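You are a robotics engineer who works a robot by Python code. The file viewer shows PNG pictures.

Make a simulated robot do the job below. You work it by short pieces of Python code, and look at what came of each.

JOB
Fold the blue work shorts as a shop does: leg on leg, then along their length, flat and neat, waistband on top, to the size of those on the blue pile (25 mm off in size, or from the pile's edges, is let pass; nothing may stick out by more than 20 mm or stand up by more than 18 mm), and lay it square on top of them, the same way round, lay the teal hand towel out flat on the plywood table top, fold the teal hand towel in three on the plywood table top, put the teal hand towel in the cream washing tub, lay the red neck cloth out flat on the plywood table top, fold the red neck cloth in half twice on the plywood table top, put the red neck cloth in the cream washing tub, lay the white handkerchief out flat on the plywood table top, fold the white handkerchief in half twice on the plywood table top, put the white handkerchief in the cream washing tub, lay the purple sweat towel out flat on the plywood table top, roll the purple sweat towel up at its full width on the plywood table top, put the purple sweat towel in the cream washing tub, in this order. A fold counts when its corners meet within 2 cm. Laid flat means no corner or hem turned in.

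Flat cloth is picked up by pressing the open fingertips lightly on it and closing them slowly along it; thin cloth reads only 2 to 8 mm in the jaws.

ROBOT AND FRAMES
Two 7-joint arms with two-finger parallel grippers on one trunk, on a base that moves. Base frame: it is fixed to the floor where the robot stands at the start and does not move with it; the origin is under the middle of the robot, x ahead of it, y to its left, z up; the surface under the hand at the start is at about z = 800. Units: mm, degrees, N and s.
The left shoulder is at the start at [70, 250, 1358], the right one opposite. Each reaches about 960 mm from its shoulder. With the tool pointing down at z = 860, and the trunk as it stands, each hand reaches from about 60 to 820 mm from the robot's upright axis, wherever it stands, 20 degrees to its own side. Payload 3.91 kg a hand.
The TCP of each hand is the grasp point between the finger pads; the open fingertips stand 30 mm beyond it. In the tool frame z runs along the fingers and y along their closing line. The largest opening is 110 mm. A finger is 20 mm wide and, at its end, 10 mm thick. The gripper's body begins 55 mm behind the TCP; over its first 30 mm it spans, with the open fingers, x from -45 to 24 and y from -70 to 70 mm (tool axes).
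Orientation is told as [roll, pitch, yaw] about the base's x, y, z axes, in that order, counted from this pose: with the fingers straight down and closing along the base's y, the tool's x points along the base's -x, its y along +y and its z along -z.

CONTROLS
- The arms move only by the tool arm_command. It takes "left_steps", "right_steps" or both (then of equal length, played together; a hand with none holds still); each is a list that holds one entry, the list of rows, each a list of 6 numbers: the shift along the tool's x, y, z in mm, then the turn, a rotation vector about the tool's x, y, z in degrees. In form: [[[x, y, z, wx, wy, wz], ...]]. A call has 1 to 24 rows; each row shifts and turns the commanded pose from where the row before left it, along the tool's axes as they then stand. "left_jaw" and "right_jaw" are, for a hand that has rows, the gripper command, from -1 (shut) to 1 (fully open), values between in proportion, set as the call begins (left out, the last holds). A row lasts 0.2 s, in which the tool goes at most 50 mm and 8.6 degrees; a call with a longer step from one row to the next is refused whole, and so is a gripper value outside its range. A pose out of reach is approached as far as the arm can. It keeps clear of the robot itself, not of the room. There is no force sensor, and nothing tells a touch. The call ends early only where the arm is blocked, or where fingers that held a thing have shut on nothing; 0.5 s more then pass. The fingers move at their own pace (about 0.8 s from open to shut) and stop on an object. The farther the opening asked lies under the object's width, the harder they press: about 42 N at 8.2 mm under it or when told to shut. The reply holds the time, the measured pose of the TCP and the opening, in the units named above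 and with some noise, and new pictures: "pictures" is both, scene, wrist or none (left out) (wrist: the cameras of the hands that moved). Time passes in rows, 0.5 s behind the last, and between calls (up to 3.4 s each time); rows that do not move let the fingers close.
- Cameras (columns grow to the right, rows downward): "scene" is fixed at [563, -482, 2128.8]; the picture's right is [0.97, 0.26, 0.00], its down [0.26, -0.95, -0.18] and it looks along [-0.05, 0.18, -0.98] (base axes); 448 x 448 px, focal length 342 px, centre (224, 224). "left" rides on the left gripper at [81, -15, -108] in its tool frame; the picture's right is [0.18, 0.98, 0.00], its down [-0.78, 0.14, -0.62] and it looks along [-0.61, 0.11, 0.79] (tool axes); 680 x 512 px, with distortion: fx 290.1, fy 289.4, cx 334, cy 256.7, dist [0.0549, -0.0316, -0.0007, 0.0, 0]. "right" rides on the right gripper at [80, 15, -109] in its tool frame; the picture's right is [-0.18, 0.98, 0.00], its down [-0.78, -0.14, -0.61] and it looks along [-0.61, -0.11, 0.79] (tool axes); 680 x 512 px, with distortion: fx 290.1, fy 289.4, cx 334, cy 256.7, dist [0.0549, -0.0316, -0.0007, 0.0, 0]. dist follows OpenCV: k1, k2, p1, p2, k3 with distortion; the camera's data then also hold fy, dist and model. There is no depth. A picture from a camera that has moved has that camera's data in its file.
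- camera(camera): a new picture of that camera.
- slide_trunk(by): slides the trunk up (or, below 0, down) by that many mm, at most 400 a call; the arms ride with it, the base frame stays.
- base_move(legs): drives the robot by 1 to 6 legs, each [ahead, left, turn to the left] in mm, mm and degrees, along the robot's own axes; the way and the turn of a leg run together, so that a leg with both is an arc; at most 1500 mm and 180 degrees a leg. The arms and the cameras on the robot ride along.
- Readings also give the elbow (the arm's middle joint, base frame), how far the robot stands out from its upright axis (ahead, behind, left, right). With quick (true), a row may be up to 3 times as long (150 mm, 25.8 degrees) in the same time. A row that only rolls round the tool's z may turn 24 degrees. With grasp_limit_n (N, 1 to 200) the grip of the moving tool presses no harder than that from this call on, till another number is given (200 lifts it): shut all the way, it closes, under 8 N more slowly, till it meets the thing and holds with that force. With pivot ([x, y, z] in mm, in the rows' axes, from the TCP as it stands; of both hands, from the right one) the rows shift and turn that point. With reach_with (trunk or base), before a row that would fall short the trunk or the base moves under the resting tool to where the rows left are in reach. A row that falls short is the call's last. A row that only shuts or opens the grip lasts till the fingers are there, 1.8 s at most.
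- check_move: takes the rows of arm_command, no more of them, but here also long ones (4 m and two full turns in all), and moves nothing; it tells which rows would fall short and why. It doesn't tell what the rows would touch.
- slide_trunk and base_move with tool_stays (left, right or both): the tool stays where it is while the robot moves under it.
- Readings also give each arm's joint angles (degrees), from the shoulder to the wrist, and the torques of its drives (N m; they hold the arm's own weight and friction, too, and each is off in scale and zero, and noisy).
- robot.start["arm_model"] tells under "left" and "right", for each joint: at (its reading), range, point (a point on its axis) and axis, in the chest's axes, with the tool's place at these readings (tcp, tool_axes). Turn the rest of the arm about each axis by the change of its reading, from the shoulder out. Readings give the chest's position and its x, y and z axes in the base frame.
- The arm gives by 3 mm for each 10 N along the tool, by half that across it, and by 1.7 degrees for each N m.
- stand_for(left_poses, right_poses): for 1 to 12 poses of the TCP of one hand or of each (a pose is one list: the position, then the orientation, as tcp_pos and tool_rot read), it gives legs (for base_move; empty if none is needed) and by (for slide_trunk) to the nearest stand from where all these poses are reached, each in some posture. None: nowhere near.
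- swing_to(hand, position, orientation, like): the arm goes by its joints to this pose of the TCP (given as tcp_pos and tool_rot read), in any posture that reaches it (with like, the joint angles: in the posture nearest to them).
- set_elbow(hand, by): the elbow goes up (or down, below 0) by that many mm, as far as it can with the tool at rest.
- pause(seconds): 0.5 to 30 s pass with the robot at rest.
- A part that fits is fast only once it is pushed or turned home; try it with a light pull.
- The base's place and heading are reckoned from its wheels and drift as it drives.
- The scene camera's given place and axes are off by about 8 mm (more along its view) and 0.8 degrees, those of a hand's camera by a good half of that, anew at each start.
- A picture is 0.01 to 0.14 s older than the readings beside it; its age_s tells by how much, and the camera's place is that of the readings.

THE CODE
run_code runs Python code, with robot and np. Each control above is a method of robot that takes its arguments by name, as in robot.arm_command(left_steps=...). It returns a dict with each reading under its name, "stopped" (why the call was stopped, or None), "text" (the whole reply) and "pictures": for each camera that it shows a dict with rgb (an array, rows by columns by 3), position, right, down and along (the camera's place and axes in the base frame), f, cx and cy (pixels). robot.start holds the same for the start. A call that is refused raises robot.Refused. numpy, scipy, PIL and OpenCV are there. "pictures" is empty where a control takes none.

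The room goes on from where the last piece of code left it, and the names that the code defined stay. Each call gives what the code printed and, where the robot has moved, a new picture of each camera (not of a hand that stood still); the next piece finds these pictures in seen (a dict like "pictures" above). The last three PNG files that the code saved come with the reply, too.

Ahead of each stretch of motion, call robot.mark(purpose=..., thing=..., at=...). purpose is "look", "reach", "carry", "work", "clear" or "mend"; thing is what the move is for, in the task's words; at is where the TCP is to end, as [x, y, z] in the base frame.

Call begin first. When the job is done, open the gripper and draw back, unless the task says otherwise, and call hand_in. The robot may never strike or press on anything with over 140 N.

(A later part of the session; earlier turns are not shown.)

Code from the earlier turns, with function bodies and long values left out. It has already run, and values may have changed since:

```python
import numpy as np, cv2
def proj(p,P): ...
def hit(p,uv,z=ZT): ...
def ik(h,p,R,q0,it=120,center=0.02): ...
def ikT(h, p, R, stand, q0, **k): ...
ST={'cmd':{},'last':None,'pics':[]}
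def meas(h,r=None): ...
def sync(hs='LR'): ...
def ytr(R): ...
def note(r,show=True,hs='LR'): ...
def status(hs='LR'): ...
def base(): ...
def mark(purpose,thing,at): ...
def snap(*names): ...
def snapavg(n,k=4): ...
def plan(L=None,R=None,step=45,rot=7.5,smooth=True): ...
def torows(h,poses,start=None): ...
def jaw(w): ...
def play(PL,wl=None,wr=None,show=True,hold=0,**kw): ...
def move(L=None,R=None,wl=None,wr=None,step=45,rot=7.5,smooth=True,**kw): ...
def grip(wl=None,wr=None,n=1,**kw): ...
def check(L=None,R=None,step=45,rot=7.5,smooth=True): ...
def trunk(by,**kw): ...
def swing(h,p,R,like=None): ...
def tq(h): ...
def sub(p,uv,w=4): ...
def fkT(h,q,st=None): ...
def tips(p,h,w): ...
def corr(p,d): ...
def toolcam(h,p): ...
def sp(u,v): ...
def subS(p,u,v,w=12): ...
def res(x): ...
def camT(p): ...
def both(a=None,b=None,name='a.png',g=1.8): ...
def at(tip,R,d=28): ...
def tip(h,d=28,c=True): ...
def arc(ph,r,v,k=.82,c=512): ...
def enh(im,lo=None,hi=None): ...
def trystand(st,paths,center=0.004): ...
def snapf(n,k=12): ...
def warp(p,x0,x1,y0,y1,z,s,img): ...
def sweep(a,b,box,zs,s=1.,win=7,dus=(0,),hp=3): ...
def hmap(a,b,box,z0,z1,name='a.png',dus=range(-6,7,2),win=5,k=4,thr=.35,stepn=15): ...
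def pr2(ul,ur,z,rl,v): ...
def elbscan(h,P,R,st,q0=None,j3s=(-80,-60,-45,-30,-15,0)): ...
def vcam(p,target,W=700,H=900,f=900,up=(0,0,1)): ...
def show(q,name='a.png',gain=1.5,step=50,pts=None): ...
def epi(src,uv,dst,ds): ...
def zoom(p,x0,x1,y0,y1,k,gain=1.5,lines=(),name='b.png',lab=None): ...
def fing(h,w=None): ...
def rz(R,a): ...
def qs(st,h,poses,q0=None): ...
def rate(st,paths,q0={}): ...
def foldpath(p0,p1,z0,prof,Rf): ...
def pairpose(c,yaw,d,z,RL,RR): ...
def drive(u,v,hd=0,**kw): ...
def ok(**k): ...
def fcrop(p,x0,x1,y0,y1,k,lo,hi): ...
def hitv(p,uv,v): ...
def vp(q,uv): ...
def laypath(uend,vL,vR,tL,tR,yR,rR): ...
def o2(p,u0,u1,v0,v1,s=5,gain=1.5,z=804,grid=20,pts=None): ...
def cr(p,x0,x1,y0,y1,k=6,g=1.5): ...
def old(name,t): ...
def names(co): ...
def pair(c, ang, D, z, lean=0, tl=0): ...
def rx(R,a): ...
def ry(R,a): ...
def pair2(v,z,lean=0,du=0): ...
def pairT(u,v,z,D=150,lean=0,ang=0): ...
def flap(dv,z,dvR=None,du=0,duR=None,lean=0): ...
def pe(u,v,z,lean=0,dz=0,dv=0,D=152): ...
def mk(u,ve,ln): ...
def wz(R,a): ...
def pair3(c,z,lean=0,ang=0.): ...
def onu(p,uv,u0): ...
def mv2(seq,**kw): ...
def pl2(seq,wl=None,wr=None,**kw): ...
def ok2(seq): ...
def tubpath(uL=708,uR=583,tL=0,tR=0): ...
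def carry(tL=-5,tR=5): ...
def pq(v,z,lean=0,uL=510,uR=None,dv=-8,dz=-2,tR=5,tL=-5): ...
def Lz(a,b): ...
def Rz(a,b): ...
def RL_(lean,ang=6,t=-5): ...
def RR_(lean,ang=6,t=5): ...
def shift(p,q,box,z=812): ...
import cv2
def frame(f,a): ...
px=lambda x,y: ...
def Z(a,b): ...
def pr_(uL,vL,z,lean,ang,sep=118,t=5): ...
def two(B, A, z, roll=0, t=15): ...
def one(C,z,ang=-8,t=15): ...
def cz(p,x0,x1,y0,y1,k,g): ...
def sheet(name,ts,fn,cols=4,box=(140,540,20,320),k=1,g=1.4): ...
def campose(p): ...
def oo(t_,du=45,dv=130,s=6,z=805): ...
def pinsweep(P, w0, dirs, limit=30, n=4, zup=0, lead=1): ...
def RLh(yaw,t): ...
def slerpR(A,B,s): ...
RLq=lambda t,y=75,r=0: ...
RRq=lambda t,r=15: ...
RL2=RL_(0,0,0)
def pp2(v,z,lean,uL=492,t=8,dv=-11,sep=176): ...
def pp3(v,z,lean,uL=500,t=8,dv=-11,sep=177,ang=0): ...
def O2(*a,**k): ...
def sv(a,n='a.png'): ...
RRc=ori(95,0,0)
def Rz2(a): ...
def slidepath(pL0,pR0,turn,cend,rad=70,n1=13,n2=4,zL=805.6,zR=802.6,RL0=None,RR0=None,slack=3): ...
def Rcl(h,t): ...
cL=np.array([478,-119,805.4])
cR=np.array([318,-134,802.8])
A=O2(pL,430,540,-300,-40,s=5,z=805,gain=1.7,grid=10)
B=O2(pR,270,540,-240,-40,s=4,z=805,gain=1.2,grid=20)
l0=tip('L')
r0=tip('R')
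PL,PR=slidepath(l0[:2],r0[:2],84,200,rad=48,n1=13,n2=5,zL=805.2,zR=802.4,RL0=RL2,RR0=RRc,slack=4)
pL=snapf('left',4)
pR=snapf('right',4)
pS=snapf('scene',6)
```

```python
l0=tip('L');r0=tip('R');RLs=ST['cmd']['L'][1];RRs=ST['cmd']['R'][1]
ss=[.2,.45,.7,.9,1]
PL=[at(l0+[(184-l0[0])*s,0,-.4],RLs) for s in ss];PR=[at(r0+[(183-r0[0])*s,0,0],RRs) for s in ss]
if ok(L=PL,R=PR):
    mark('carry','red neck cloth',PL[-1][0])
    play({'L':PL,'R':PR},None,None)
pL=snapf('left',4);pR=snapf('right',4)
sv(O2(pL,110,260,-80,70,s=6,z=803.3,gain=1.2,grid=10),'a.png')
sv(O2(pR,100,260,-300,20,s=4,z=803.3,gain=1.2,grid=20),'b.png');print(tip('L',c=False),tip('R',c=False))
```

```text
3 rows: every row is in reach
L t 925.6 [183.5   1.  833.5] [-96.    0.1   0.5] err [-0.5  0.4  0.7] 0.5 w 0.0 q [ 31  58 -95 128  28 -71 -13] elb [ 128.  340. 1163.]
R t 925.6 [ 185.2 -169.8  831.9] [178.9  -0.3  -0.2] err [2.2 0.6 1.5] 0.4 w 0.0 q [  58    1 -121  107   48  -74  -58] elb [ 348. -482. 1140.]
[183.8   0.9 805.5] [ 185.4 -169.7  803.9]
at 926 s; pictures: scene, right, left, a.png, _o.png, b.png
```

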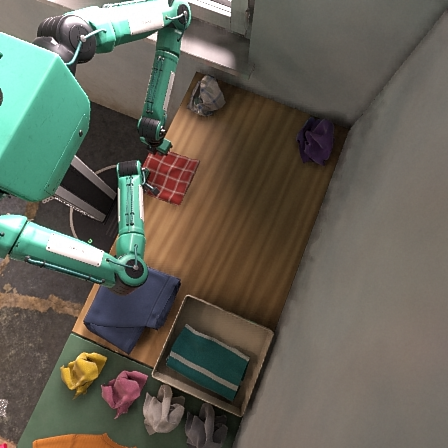

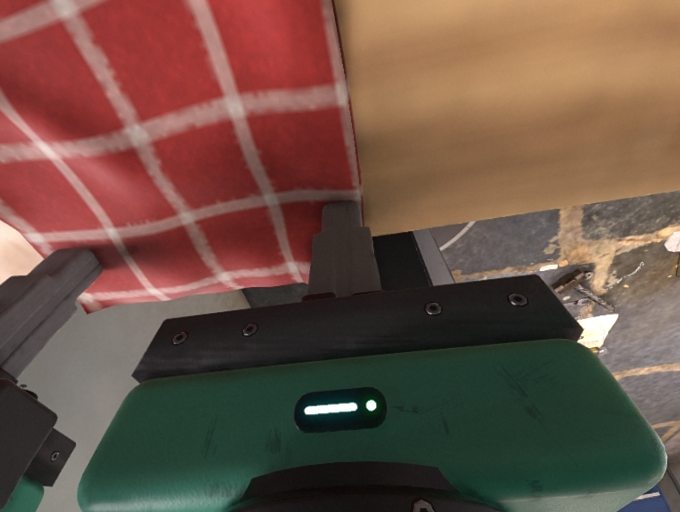

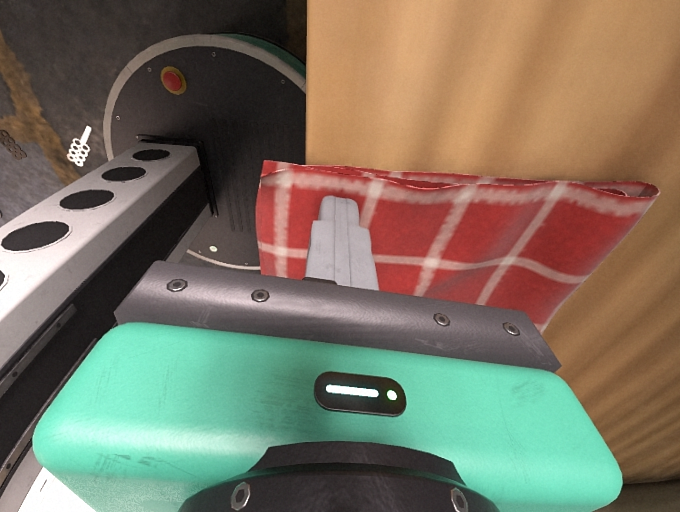

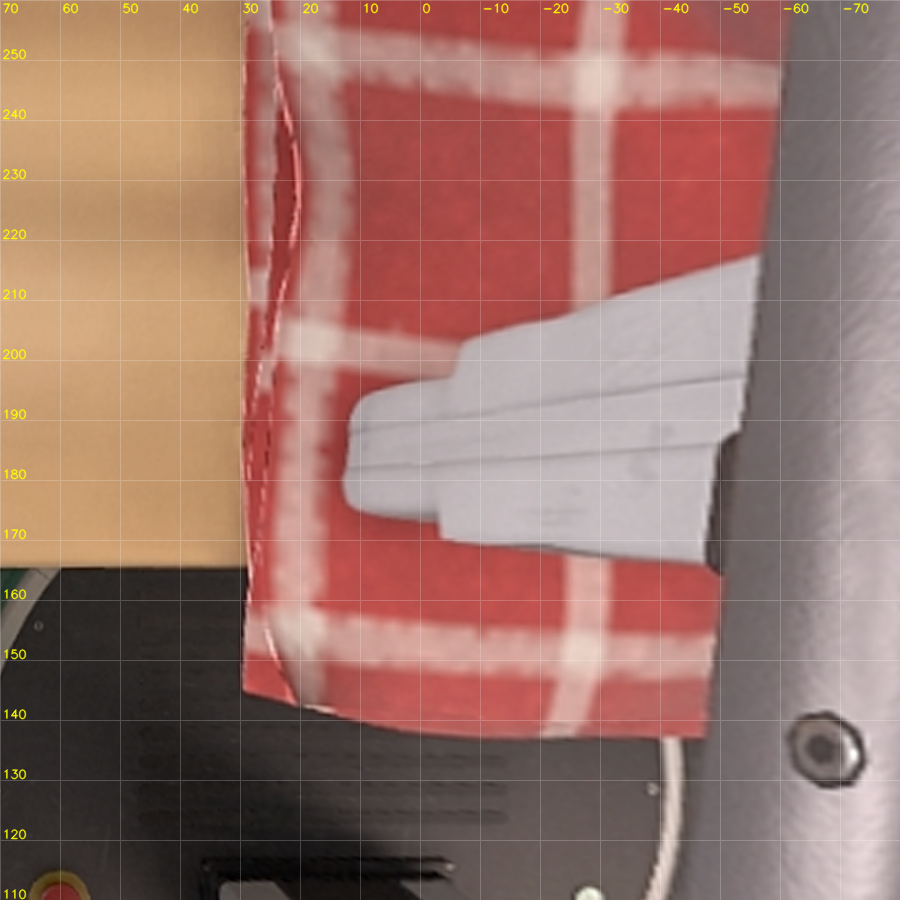

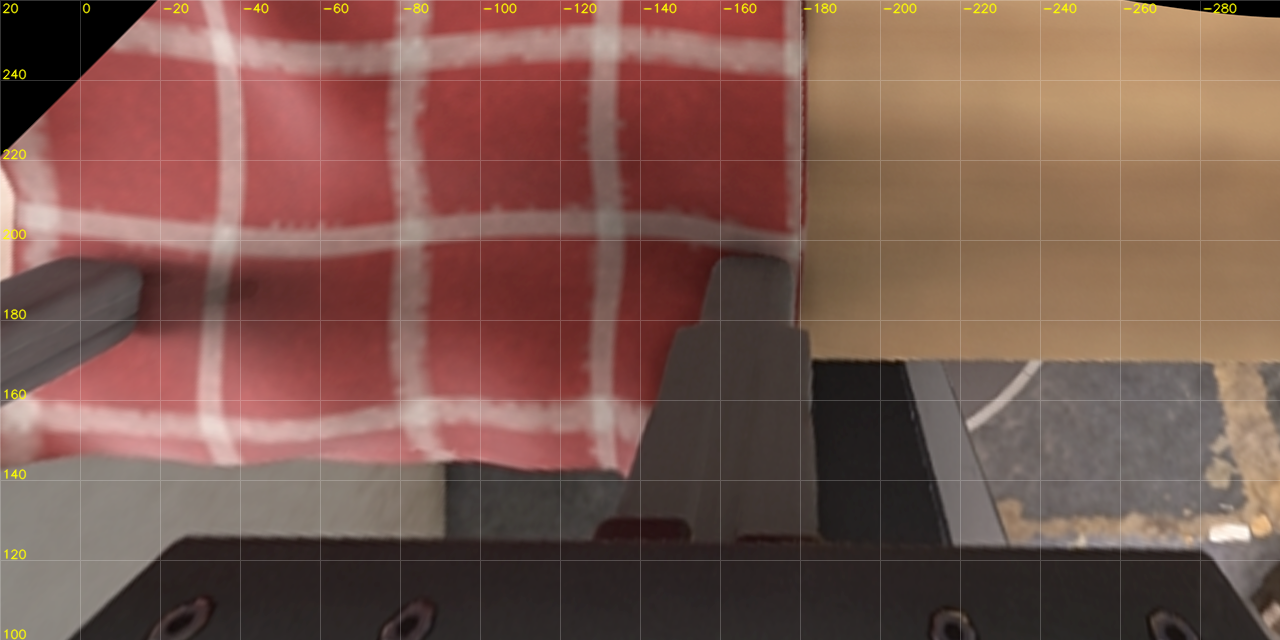

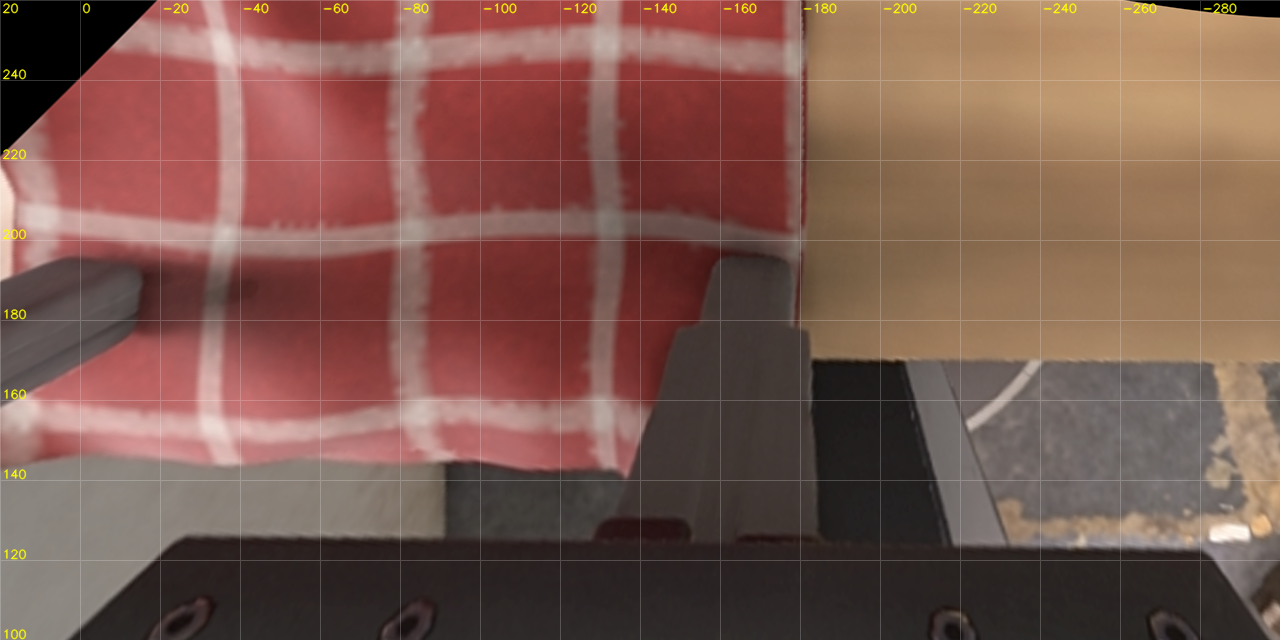

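```python
for st in [(-330,-239,0,1359),(-330,-280,0,1359),(-280,-280,0,1359),(-330,-239,0,1259)]:
    rate(st,{'L':[at((u,15,z),Rcl('L',t)) for u,z,t in((-20,900,0),(80,860,30),(120,815,58),(160,800,58),(200,900,40),(260,1110,10))],'R':[at((u,-168,z),Rcl('R',t)) for u,z,t in((-20,900,0),(80,860,30),(120,815,58),(160,800,58),(200,900,40),(260,1110,10))]})
print()
lay=((600,1110,10),(790,1100,15),(790,1030,15),(700,940,20),(600,845,20),(585,835,20))
for st in [(-29,-466,-27.7,1249),(-29,-466,-27.7,1359),(-40,-520,-15,1359),(-40,-520,-15,1280),(-40,-520,-25,1300),(-60,-560,-10,1300),(-100,-640,0,1300)]:
    rate(st,{'L':[at((u,-574,z),Rcl('L',t)) for u,z,t in lay],'R':[at((u,-754,z),Rcl('R',t)) for u,z,t in lay]})
```

```text
(-330, -239, 0, 1359)  | L e0 j2 49..62 j4 104..133 j6 91 j7 -35..13 elb v301..357 u-187..-1 z1095 | R e0 j2 6..9 j4 84..111 j6 101 j7 -15..17 elb v-532..-514 u-49..121 z1020
(-330, -280, 0, 1359)  | L e0 j2 53..69 j4 104..133 j6 89 j7 -39..16 elb v280..337 u-201..-26 z1115 | R e0 j2 0..3 j4 79..105 j6 102 j7 -15..18 elb v-532..-513 u-47..121 z1020
(-280, -280, 0, 1359)  | L e0 j2 55..72 j4 108..138 j6 91 j7 -35..19 elb v289..345 u-171..-4 z1122 | R e0 j2 0..3 j4 83..110 j6 102 j7 -10..22 elb v-533..-511 u-23..173 z1005
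(-330, -239, 0, 1259)  | L e0 j2 50..66 j4 107..143 j6 96 j7 -34..7 elb v307..370 u-168..9 z1045 | R e0 j2 3..9 j4 87..119 j6 102 j7 -11..28 elb v-537..-495 u37..138 z994

(-29, -466, -27.7, 1249)  | L e0 j2 33..40 j4 68..102 j6 98 j7 -27..9 elb v-255..-208 u525..548 z1126 | R e109 j2 -23..9 j4 2..70 j6 86 j7 -172..-56 elb v-943..-727 u245..316 z1168
(-29, -466, -27.7, 1359)  | L e0 j2 32..40 j4 66..103 j6 94 j7 -26..5 elb v-259..-205 u490..546 z1156 | R e1035 j2 -23..9 j4 2..71 j6 115 j7 -172..-55 elb v-946..-624 u111..315 z1292
(-40, -520, -15, 1359)  | L e0 j2 16..29 j4 52..95 j6 92 j7 -37..-5 elb v-302..-213 u423..489 z1144 | R e1162 j2 -23..22 j4 2..83 j6 115 j7 -172..-43 elb v-1006..-626 u53..362 z1298
(-40, -520, -15, 1280)  | L e0 j2 18..29 j4 55..95 j6 95 j7 -37..-1 elb v-293..-215 u452..492 z1123 | R e1158 j2 -23..22 j4 2..83 j6 115 j7 -172..-43 elb v-1006..-625 u55..362 z1259
(-40, -520, -25, 1300)  | L e0 j2 35..44 j4 68..104 j6 96 j7 -31..3 elb v-269..-209 u480..525 z1139 | R e127 j2 -23..7 j4 2..72 j6 84 j7 -172..-50 elb v-974..-762 u265..318 z1190
(-60, -560, -10, 1300)  | L e0 j2 11..27 j4 44..91 j6 94 j7 -46..-10 elb v-336..-227 u399..452 z1124 | R e1182 j2 -23..23 j4 2..83 j6 115 j7 -172..-39 elb v-1023..-656 u44..364 z1269
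(-100, -640, 0, 1300)  | L e20 j2 -4..19 j4 19..78 j6 92 j7 -66..-25 elb v-440..-272 u311..366 z1126 | R e8 j2 -5..26 j4 10..81 j6 86 j7 -74..-28 elb v-1048..-834 u296..366 z1127
at 926 s; pictures: none, as the robot has not moved
```

```python
lay=((560,1100,15),(745,1095,30),(750,1030,30),(660,940,25),(570,848,18),(555,835,15))
for st in [(-29,-466,0,1300),(-29,-466,-8,1300),(-20,-490,0,1300),(-20,-490,-8,1300),(-40,-520,0,1300),(-40,-520,0,1359)]:
    rate(st,{'L':[at((u,-574,z),Rcl('L',t)) for u,z,t in lay],'R':[at((u,-754,z),Rcl('R',t)) for u,z,t in lay]})
print()
lay2=((-600,1100,0),(-765,1095,0),(-765,1030,0),(-680,940,-10),(-585,845,-20),(-575,835,-20))
for st in [(-29,-466,-27.7,1249),(-29,-466,-27.7,1359),(-29,-466,-35,1300)]:
    rate(st,{'L':[at((735,v,z),RL_(l,0,-12)) for v,z,l in lay2],'R':[at((555+10,v,z),RR_(l,0,8)) for v,z,l in lay2]})
```

```text
(-29, -466, 0, 1300)  | L e0 j2 -4..3 j4 54..87 j6 94 j7 -26..-8 elb v-268..-211 u393..439 z1110 | R e0 j2 42..57 j4 82..111 j6 81 j7 -45..-33 elb v-1042..-972 u261..342 z1154
(-29, -466, -8, 1300)  | L e0 j2 8..13 j4 65..94 j6 95 j7 -20..-3 elb v-245..-206 u431..474 z1118 | R e0 j2 29..45 j4 73..105 j6 81 j7 -49..-37 elb v-1032..-951 u240..328 z1137
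(-20, -490, 0, 1300)  | L e0 j2 0..7 j4 60..92 j6 94 j7 -24..-7 elb v-260..-210 u402..449 z1111 | R e0 j2 41..55 j4 84..113 j6 82 j7 -42..-29 elb v-1058..-990 u277..356 z1150
(-20, -490, -8, 1300)  | L e0 j2 12..17 j4 71..99 j6 95 j7 -18..-1 elb v-241..-206 u439..483 z1119 | R e0 j2 28..43 j4 75..107 j6 82 j7 -46..-33 elb v-1048..-970 u255..340 z1134
(-40, -520, 0, 1300)  | L e0 j2 2..10 j4 59..92 j6 94 j7 -28..-10 elb v-273..-214 u381..429 z1112 | R e0 j2 36..50 j4 79..110 j6 83 j7 -41..-28 elb v-1064..-991 u281..357 z1143
(-40, -520, 0, 1359)  | L e0 j2 1..10 j4 56..91 j6 92 j7 -28..-11 elb v-281..-214 u355..424 z1128 | R e0 j2 35..50 j4 77..109 j6 79 j7 -41..-28 elb v-1063..-984 u273..356 z1167

(-29, -466, -27.7, 1249)  | L e0 j2 6..41 j4 43..78 j6 92 j7 -115..-107 elb v-440..-185 u513..548 z1119 | R e0 j2 -16..14 j4 59..79 j6 94 j7 36..53 elb v-972..-769 u227..297 z1121
(-29, -466, -27.7, 1359)  | L e0 j2 4..35 j4 39..76 j6 85 j7 -118..-108 elb v-447..-216 u498..547 z1172 | R e0 j2 -20..13 j4 43..78 j6 91 j7 35..48 elb v-968..-720 u222..280 z1151
(-29, -466, -35, 1300)  | L e0 j2 20..50 j4 56..84 j6 90 j7 -109..-103 elb v-421..-191 u530..569 z1159 | R e57 j2 -23..3 j4 43..70 j6 92 j7 31..44 elb v-942..-742 u209..260 z1108
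at 926 s; pictures: none, as the robot has not moved
```

```python
l0=tip('L');r0=tip('R')
PL=[at(l0+[-7,0,0],RLs),at(l0+[-7,0,0],RLs)]+[at(l0+[-7+du,0,dz],wz(RLs,a)) for du,dz,a in((0,10,0),(4,30,2),(15,50,4),(30,62,6))]
PR=[at(r0+[-4,0,0],RRs),at(r0+[-4,0,0],RRs)]+[at(r0+[-4+du,0,dz],wz(RRs,-a)) for du,dz,a in((0,10,0),(4,30,7),(15,50,15),(30,62,23))]
if ok(L=PL,R=PR):
    mark('clear','red neck cloth',PL[-1][0])
    play({'L':PL,'R':PR},None,None)
    pL0=snapf('left',4);pR0=snapf('right',4)
    mark('reach','red neck cloth',(140,-75,815))
    drive(-290,-272,0)
print(tip('L'),tip('R'))
sv(O2(pL0,110,260,-80,70,s=6,z=803.3,gain=1.2,grid=10),'a.png')
```

```text
4 rows: every row is in reach
L t 927.8 [206.2   1.6 893.7] [-90.2   0.1   0.1] err [-0.8  1.1 -1.1] 0.2 w 0.0 q [ 34  61 -90 135  36 -77 -10] elb [ 133.  351. 1185.]
R t 927.8 [ 209.7 -170.2  891. ] [156.2  -0.   -0.2] err [ 0.7  0.2 -1.4] 0.3 w 0.0 q [  59    5 -112  112   52  -82  -40] elb [ 352. -506. 1148.]
L t 930.2 [-33.7 -30.5 893.3] [-90.    0.1   0.1] err [0. 0. 0.] 0.0 w 0.0 q [ 34  61 -90 135  36 -77 -10] elb [-108.  319. 1185.]
R t 930.2 [ -29.5 -202.4  891.2] [155.9   0.1  -0.1] err [0. 0. 0.] 0.0 w 0.0 q [  59    5 -112  112   52  -82  -40] elb [ 113. -539. 1148.]
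base [-292.1 -273.    -0.1 1359. ]
[-33.7 -30.5 865.3] [ -29.6 -202.3  863.2]
at 930 s; pictures: scene, right, left, _o.png, a.png
```

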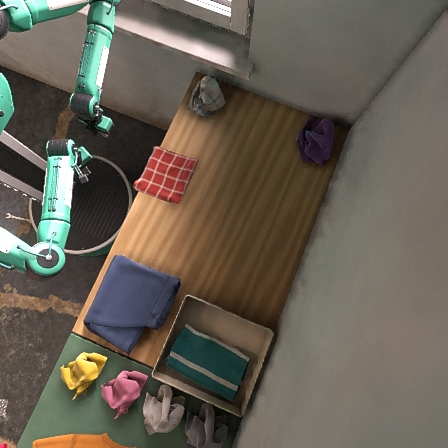

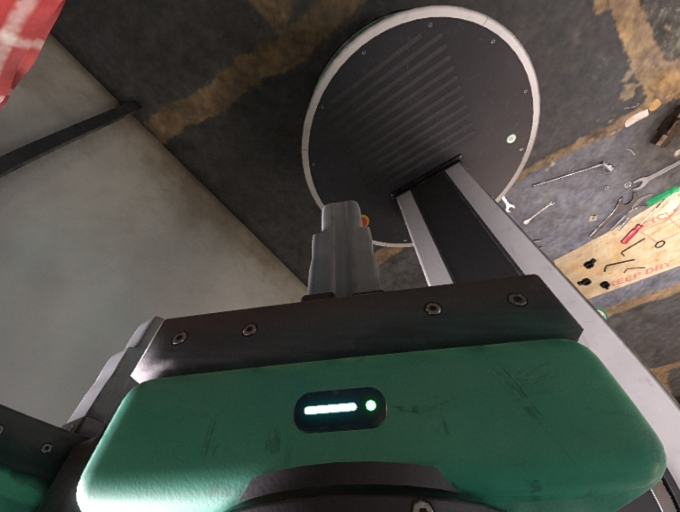

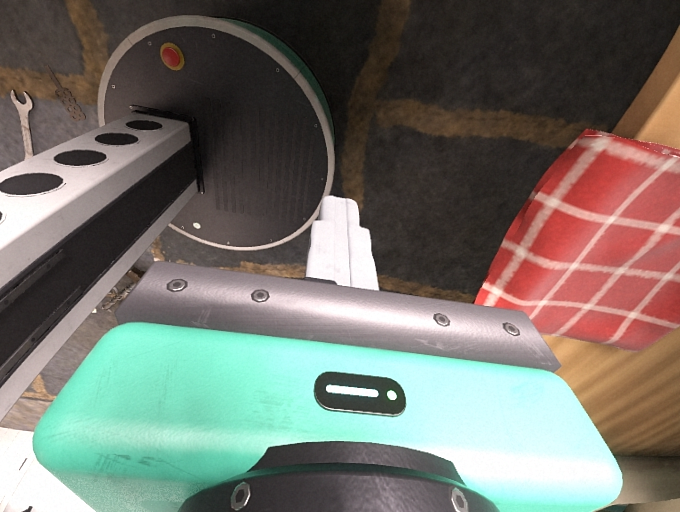

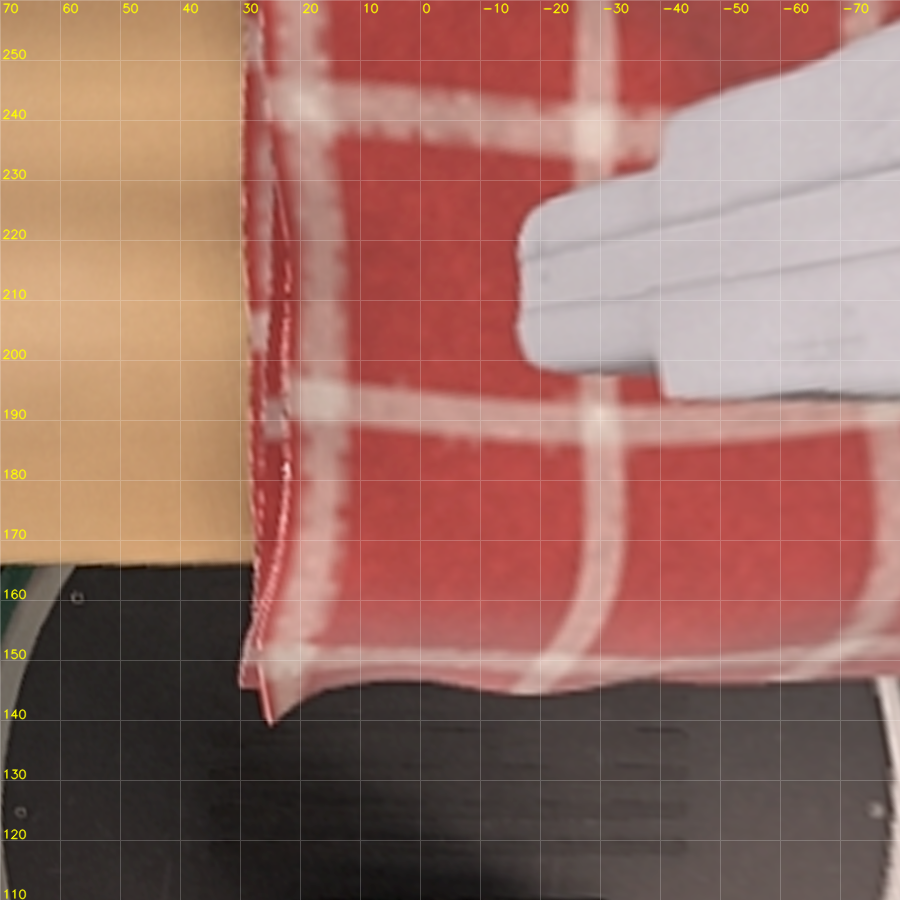

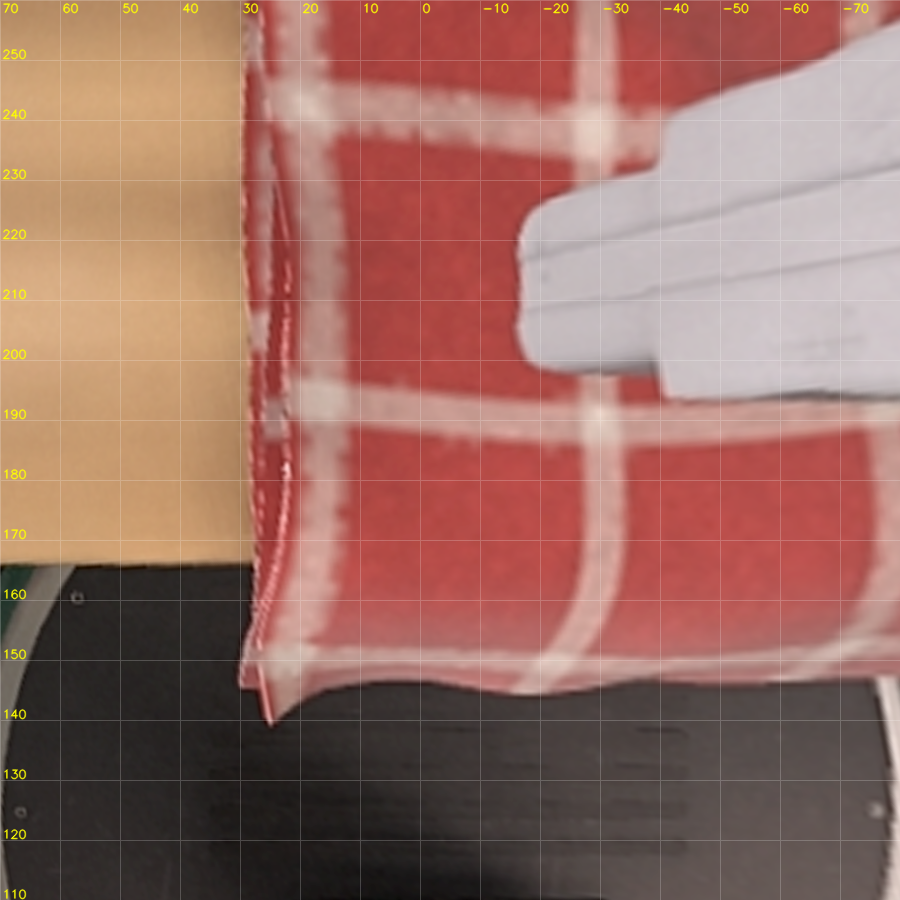

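```python
def path2(h,tp,R1,n,bow=(0,0,0)):
    p0=tip(h);R0_=ST['cmd'][h][1];out=[]
    for i in range(1,n+1):
        s=i/n;e=s*s*(3-2*s)*.5+s*.5
        out.append(at(p0+(np.array(tp,float)-p0)*e+np.array(bow)*4*e*(1-e),slerpR(R0_,R1,s)))
    return out
TL=Rcl('L',65);TR=Rcl('R',65)
PL=path2('L',(112,14,806),TL,12,(0,0,15));PR=path2('R',(112,-167,806),TR,12,(0,0,15))
rate((*base()[:3],1359),{'L':PL,'R':PR})
if ok(L=PL,R=PR):
    mark('reach','red neck cloth',PL[-1][0])
    play({'L':PL,'R':PR},64,64,hold=1)
pL=snapf('left',6);pR=snapf('right',6)
```

```text
(np.float64(-292.0705292276011), np.float64(-272.9580479793717), np.float64(-0.10000000000000053), 1359)  | L e0 j2 53..63 j4 108..136 j6 75 j7 -8..21 elb v286..325 u-227..-118 z1104 | R e0 j2 1..12 j4 84..115 j6 90 j7 -35..-1 elb v-589..-513 u-202..98 z959
12 rows: every row is in reach
L t 933.3 [ 86.8  13.6 818.3] [-90.3  -0.2  64.9] err [ 0.1 -0.4  0.5] 0.2 w 64.0 q [ 17  56 -90 109 -54 -66  29] elb [-158.  297. 1127.]
R t 933.3 [  86.1 -167.3  817.8] [ 89.9   0.2 -65.2] err [-0.6 -0.3 -0. ] 0.2 w 64.0 q [  38   -1 -116   84  -25  -98   26] elb [  10. -498. 1037.]
at 933 s; pictures: scene, right, left
```

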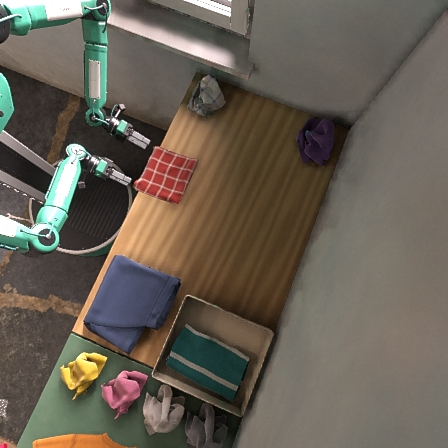

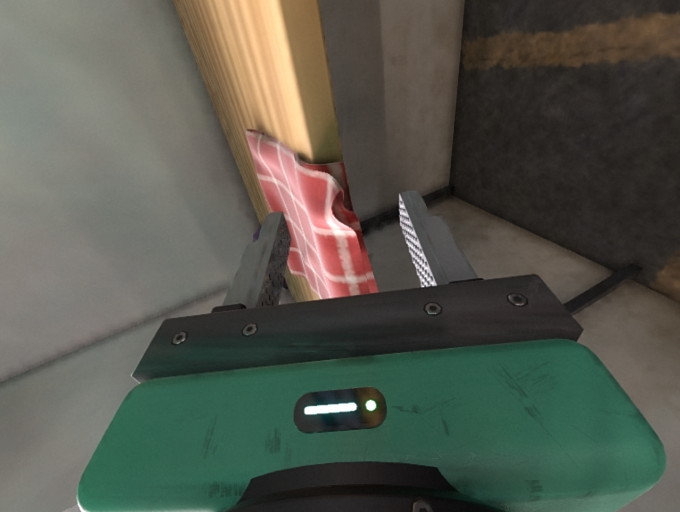

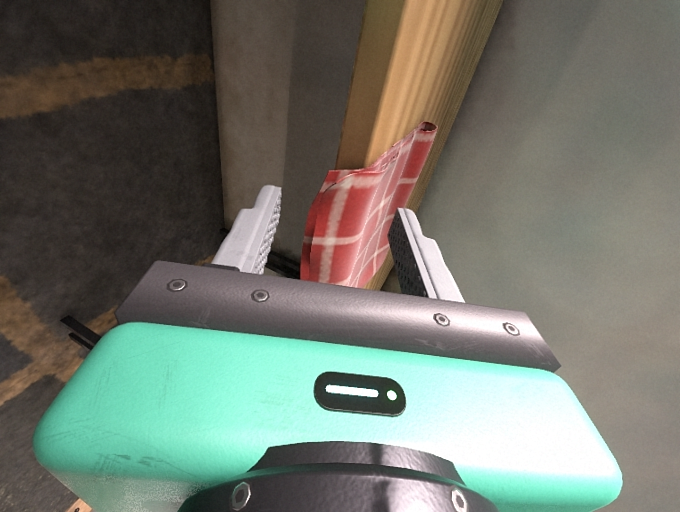

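```python
def side(p,v,u0,u1,z0,z1,s=7,gain=1.2,grid=10,flip=False):
    U,Z=np.meshgrid(u0+np.arange(int((u1-u0)*s))/s,z1-np.arange(int((z1-z0)*s))/s)
    P=np.stack([U,np.full_like(U,v),Z],-1);uv=proj(p,P).astype(np.float32)
    im=cv2.remap(p['rgb'],uv[...,0],uv[...,1],cv2.INTER_CUBIC);im=np.ascontiguousarray((255*(im/255.)**(1/gain)).astype(np.uint8))
    ov=im.copy()
    for u in range(int(np.ceil(u0/grid))*grid,int(u1),grid): cv2.line(ov,(int((u-u0)*s),0),(int((u-u0)*s),im.shape[0]),(255,255,255),1)
    for z in range(int(np.ceil(z0/grid))*grid,int(z1),grid): cv2.line(ov,(0,int((z1-z)*s)),(im.shape[1],int((z1-z)*s)),(255,255,255),1)
    im=cv2.addWeighted(im,.8,ov,.2,0)
    for u in range(int(np.ceil(u0/grid))*grid,int(u1),grid): cv2.putText(im,str(u),(int((u-u0)*s)+2,12),0,.4,(255,255,0),1,cv2.LINE_AA)
    for z in range(int(np.ceil(z0/grid))*grid,int(z1),grid): cv2.putText(im,str(z),(2,int((z1-z)*s)-2),0,.4,(255,255,0),1,cv2.LINE_AA)
    return im
print(pL['position'],pR['position'])
sv(np.hstack([side(pL,28,100,220,750,850),side(pR,-181,100,220,750,850)]),'a.png')
sv(np.hstack([cr(pL,270,460,100,300,4,1.1),cr(pR,220,410,110,310,4,1.1)]),'b.png')
print(hit(pL,(366,168),803.3),hit(pL,(400,20),803.3),hit(pR,(311,158),803.3),hit(pR,(283,10),803.3))
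```

```text
[-22.8  95.3 852.9] [ -21.1 -249.4  856.5]
[157.5  29.1 803.3] [152.1 102.6 803.3] [ 155.9 -188.9  803.3] [ 147.2 -258.7  803.3]
at 933 s; pictures: a.png, b.png
```

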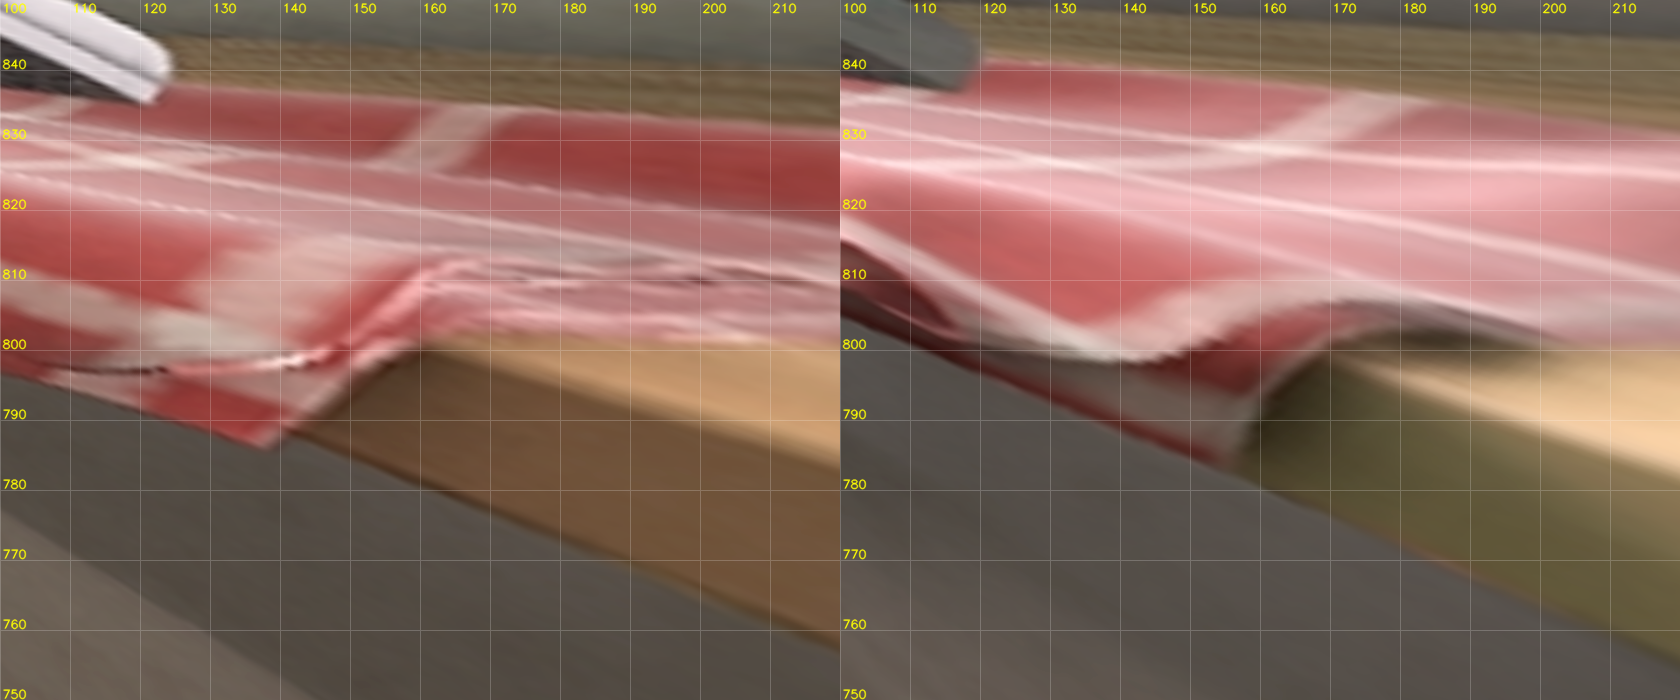

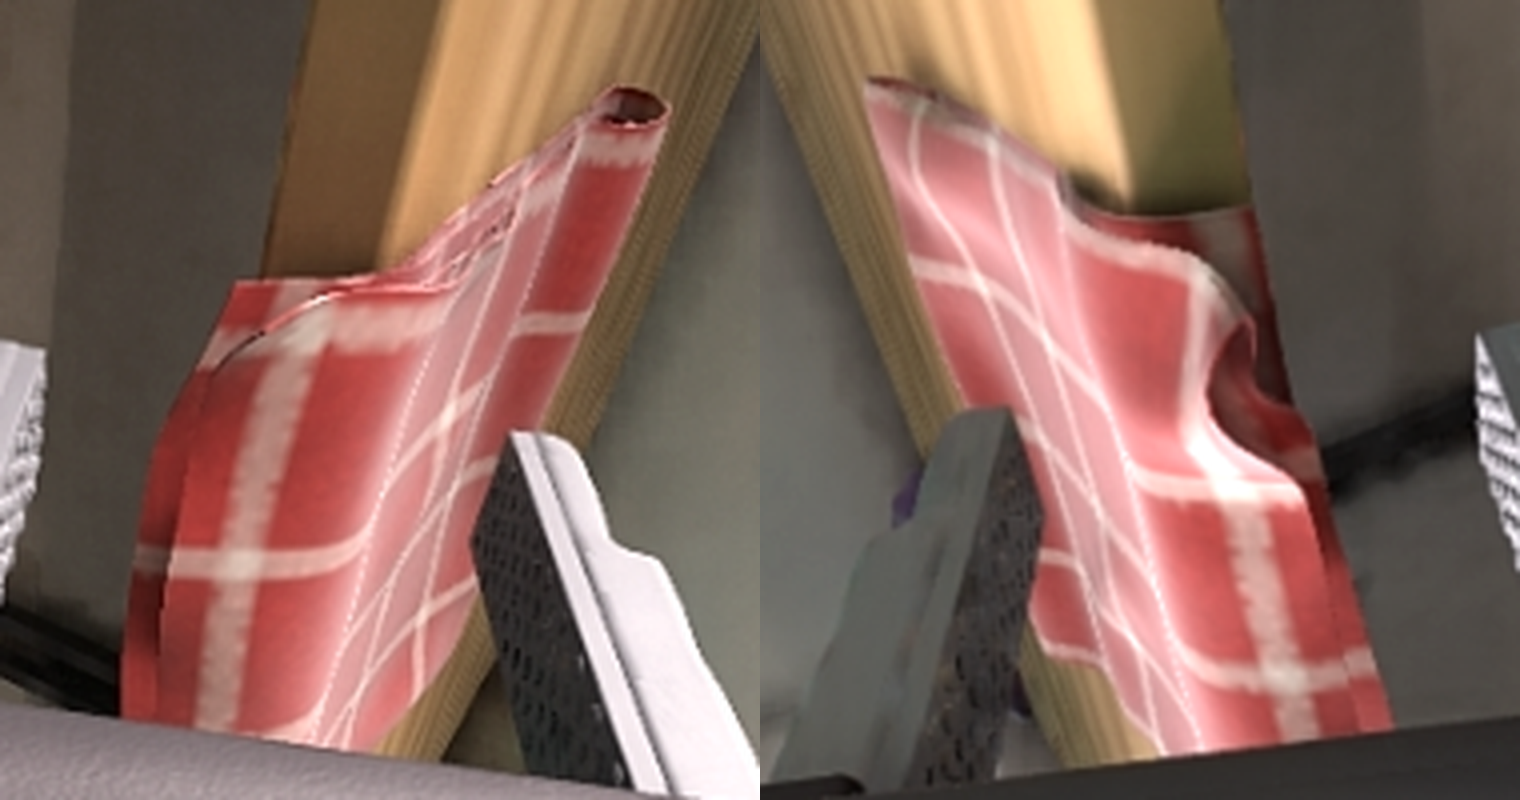

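```python
pL1,pR1=pL,pR
PL=[at((125,14,803),TL),at((137,14,799),TL)];PR=[at((125,-167,803),TR),at((137,-167,799),TR)]
if ok(L=PL,R=PR): play({'L':PL,'R':PR},None,None,hold=1)
pL=snapf('left',6);pR=snapf('right',6)
sv(np.hstack([side(pL,28,100,220,750,850),side(pR,-181,100,220,750,850)]),'a.png')
sv(np.hstack([cr(pL,260,460,100,300,4,1.1),cr(pR,220,420,100,300,4,1.1)]),'b.png')
```

```text
1 rows: every row is in reach
L t 934.4 [111.6  14.3 811. ] [-90.2  -0.2  64.8] err [-0.   0.3  0.2] 0.2 w 64.0 q [ 18  54 -88 106 -53 -64  29] elb [-148.  291. 1122.]
R t 934.4 [ 111.6 -167.3  810.9] [ 90.2   0.  -65.1] err [-0.  -0.3  0.1] 0.2 w 64.0 q [  39   -1 -116   82  -23  -94   26] elb [  18. -498. 1043.]
at 934 s; pictures: scene, right, left, a.png, b.png
```

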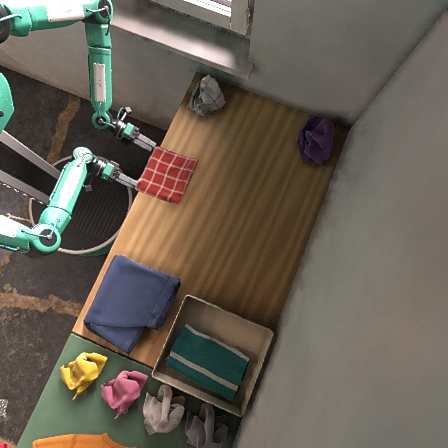

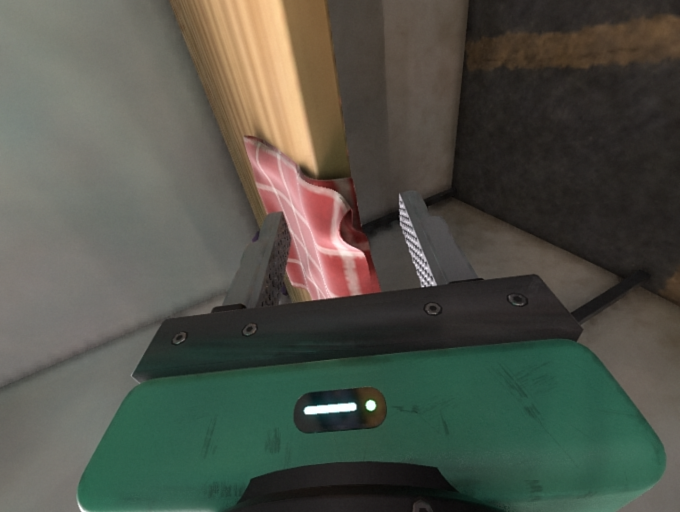

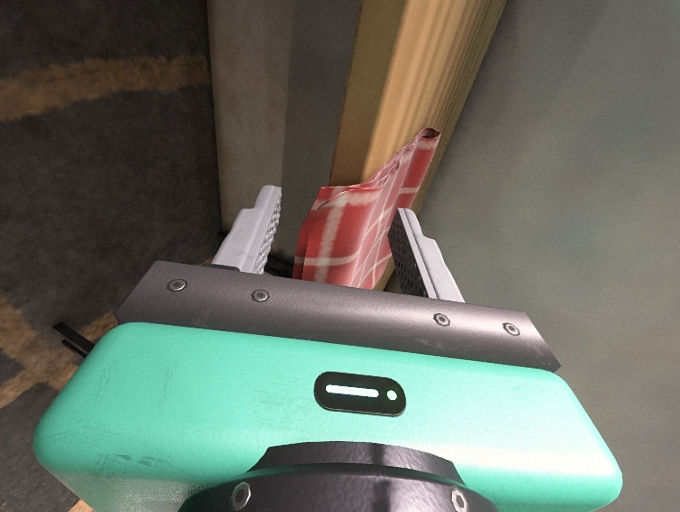

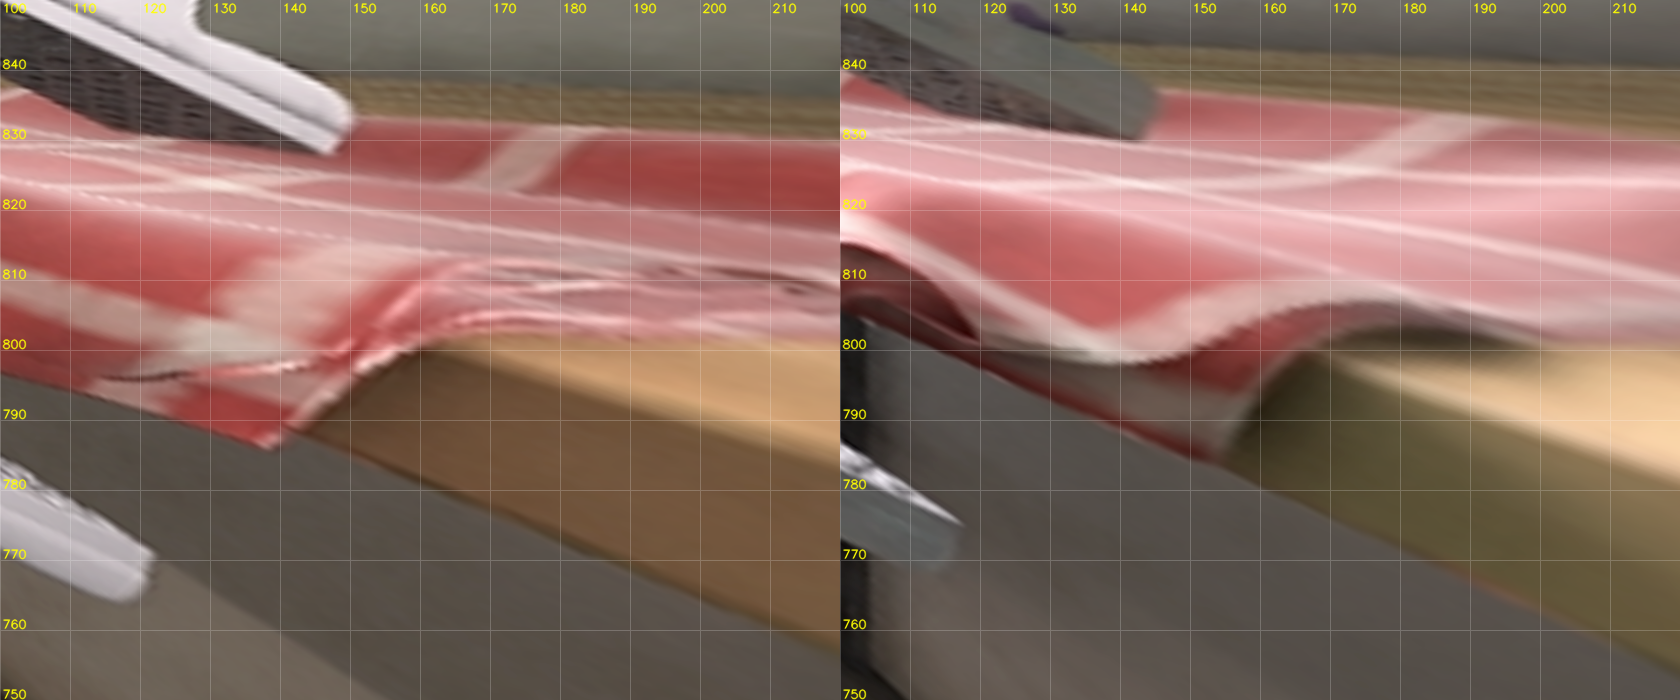

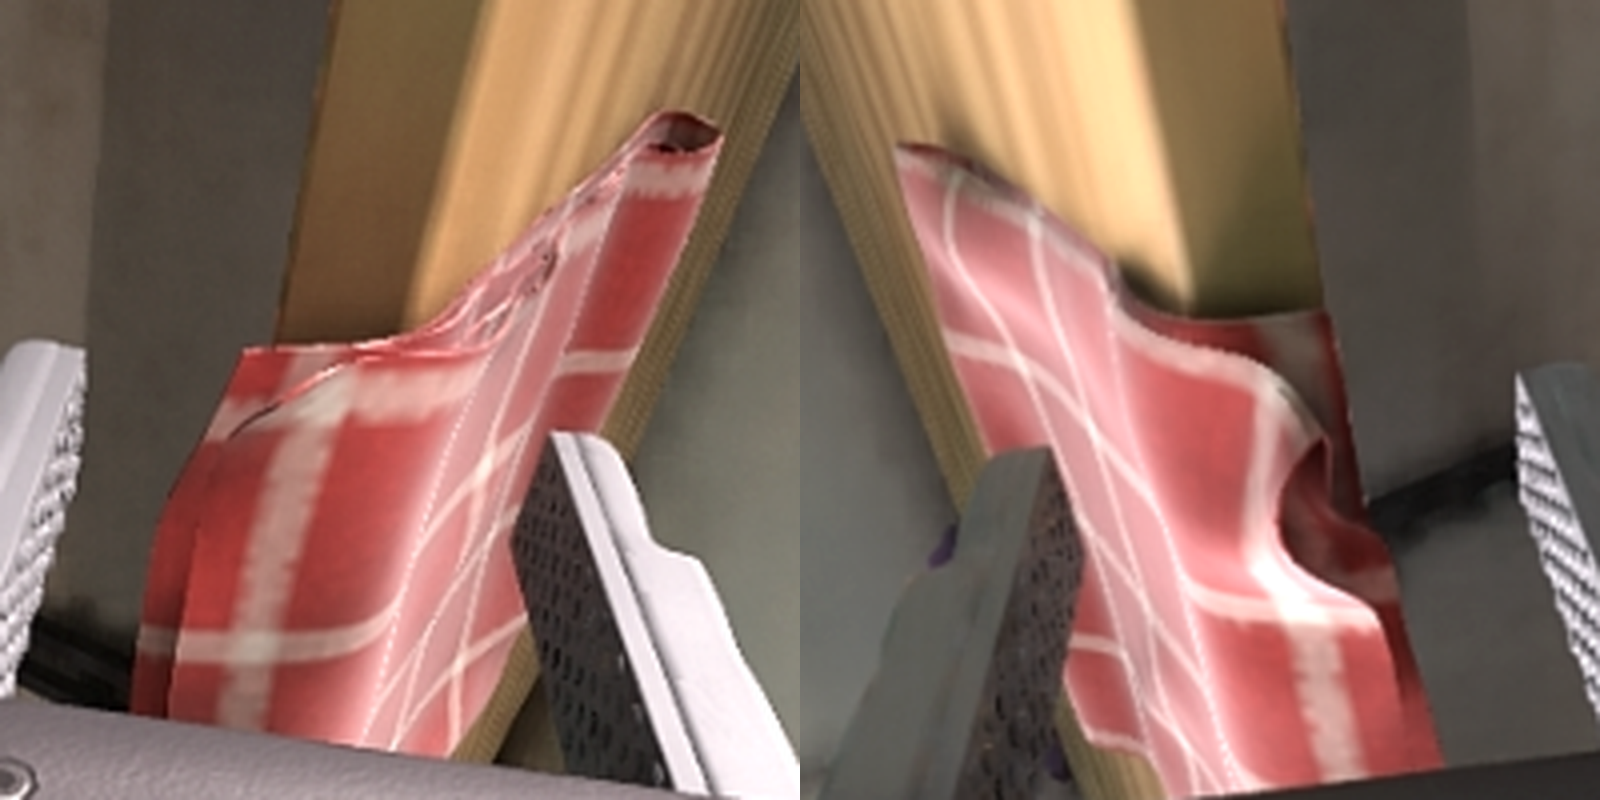

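```python
def cl(h,T,t,w,v):
    a=np.radians(t);return at((T[0]+w/2*np.cos(a),v,T[1]+w/2*np.sin(a)),Rcl(h,t))
TLs=[((132,768),71,58),((146,769),78,52),((154,772),78,52),((152,779),78,52),((147,787),78,52),((144,795),78,52),((145,800),78,52),((151,800),78,52),((156,800),78,52)]
TRs=[((134,768),71,58),((150,768),78,52),((159,771),78,52),((158,778),78,52),((152,786),78,52),((148,793),78,52),((148,799),78,52),((154,799),78,52),((160,799),78,52)]
PL=[cl('L',T,t,w,15) for T,t,w in TLs];PR=[cl('R',T,t,w,-169) for T,t,w in TRs]
rate((*base()[:3],1359),{'L':PL,'R':PR})
if ok(L=PL,R=PR):
    mark('reach','red neck cloth',PL[-1][0])
    play({'L':PL[:3],'R':PR[:3]},52,52)
    p1=snapf('left',3);p2=snapf('right',3)
    sv(np.hstack([side(p1,28,100,220,750,850),side(p2,-181,100,220,750,850)]),'a.png')
```

```text
(np.float64(-291.87224025532635), np.float64(-272.9319427409277), np.float64(-0.10000000000000053), 1359)  | L e0 j2 48..52 j4 96..102 j6 64 j7 31..37 elb v265..281 u-212..-162 z1084 | R e0 j2 0..1 j4 70..77 j6 87 j7 7..18 elb v-514..-504 u-174..-48 z962
3 rows: every row is in reach
L t 935.5 [131.3  15.2 803.6] [-89.7  -0.   78. ] err [-0.7  0.2  0.3] 0.3 w 52.2 q [ 18  50 -89  96 -67 -70  38] elb [-144.  269. 1097.]
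R t 935.5 [ 137.4 -169.7  802.8] [ 89.4   0.5 -78.3] err [ 0.4 -0.7  0.5] 0.3 w 51.8 q [  38   -4 -119   72  -33  -96   32] elb [  11. -479. 1039.]
at 936 s; pictures: scene, right, left, a.png
```

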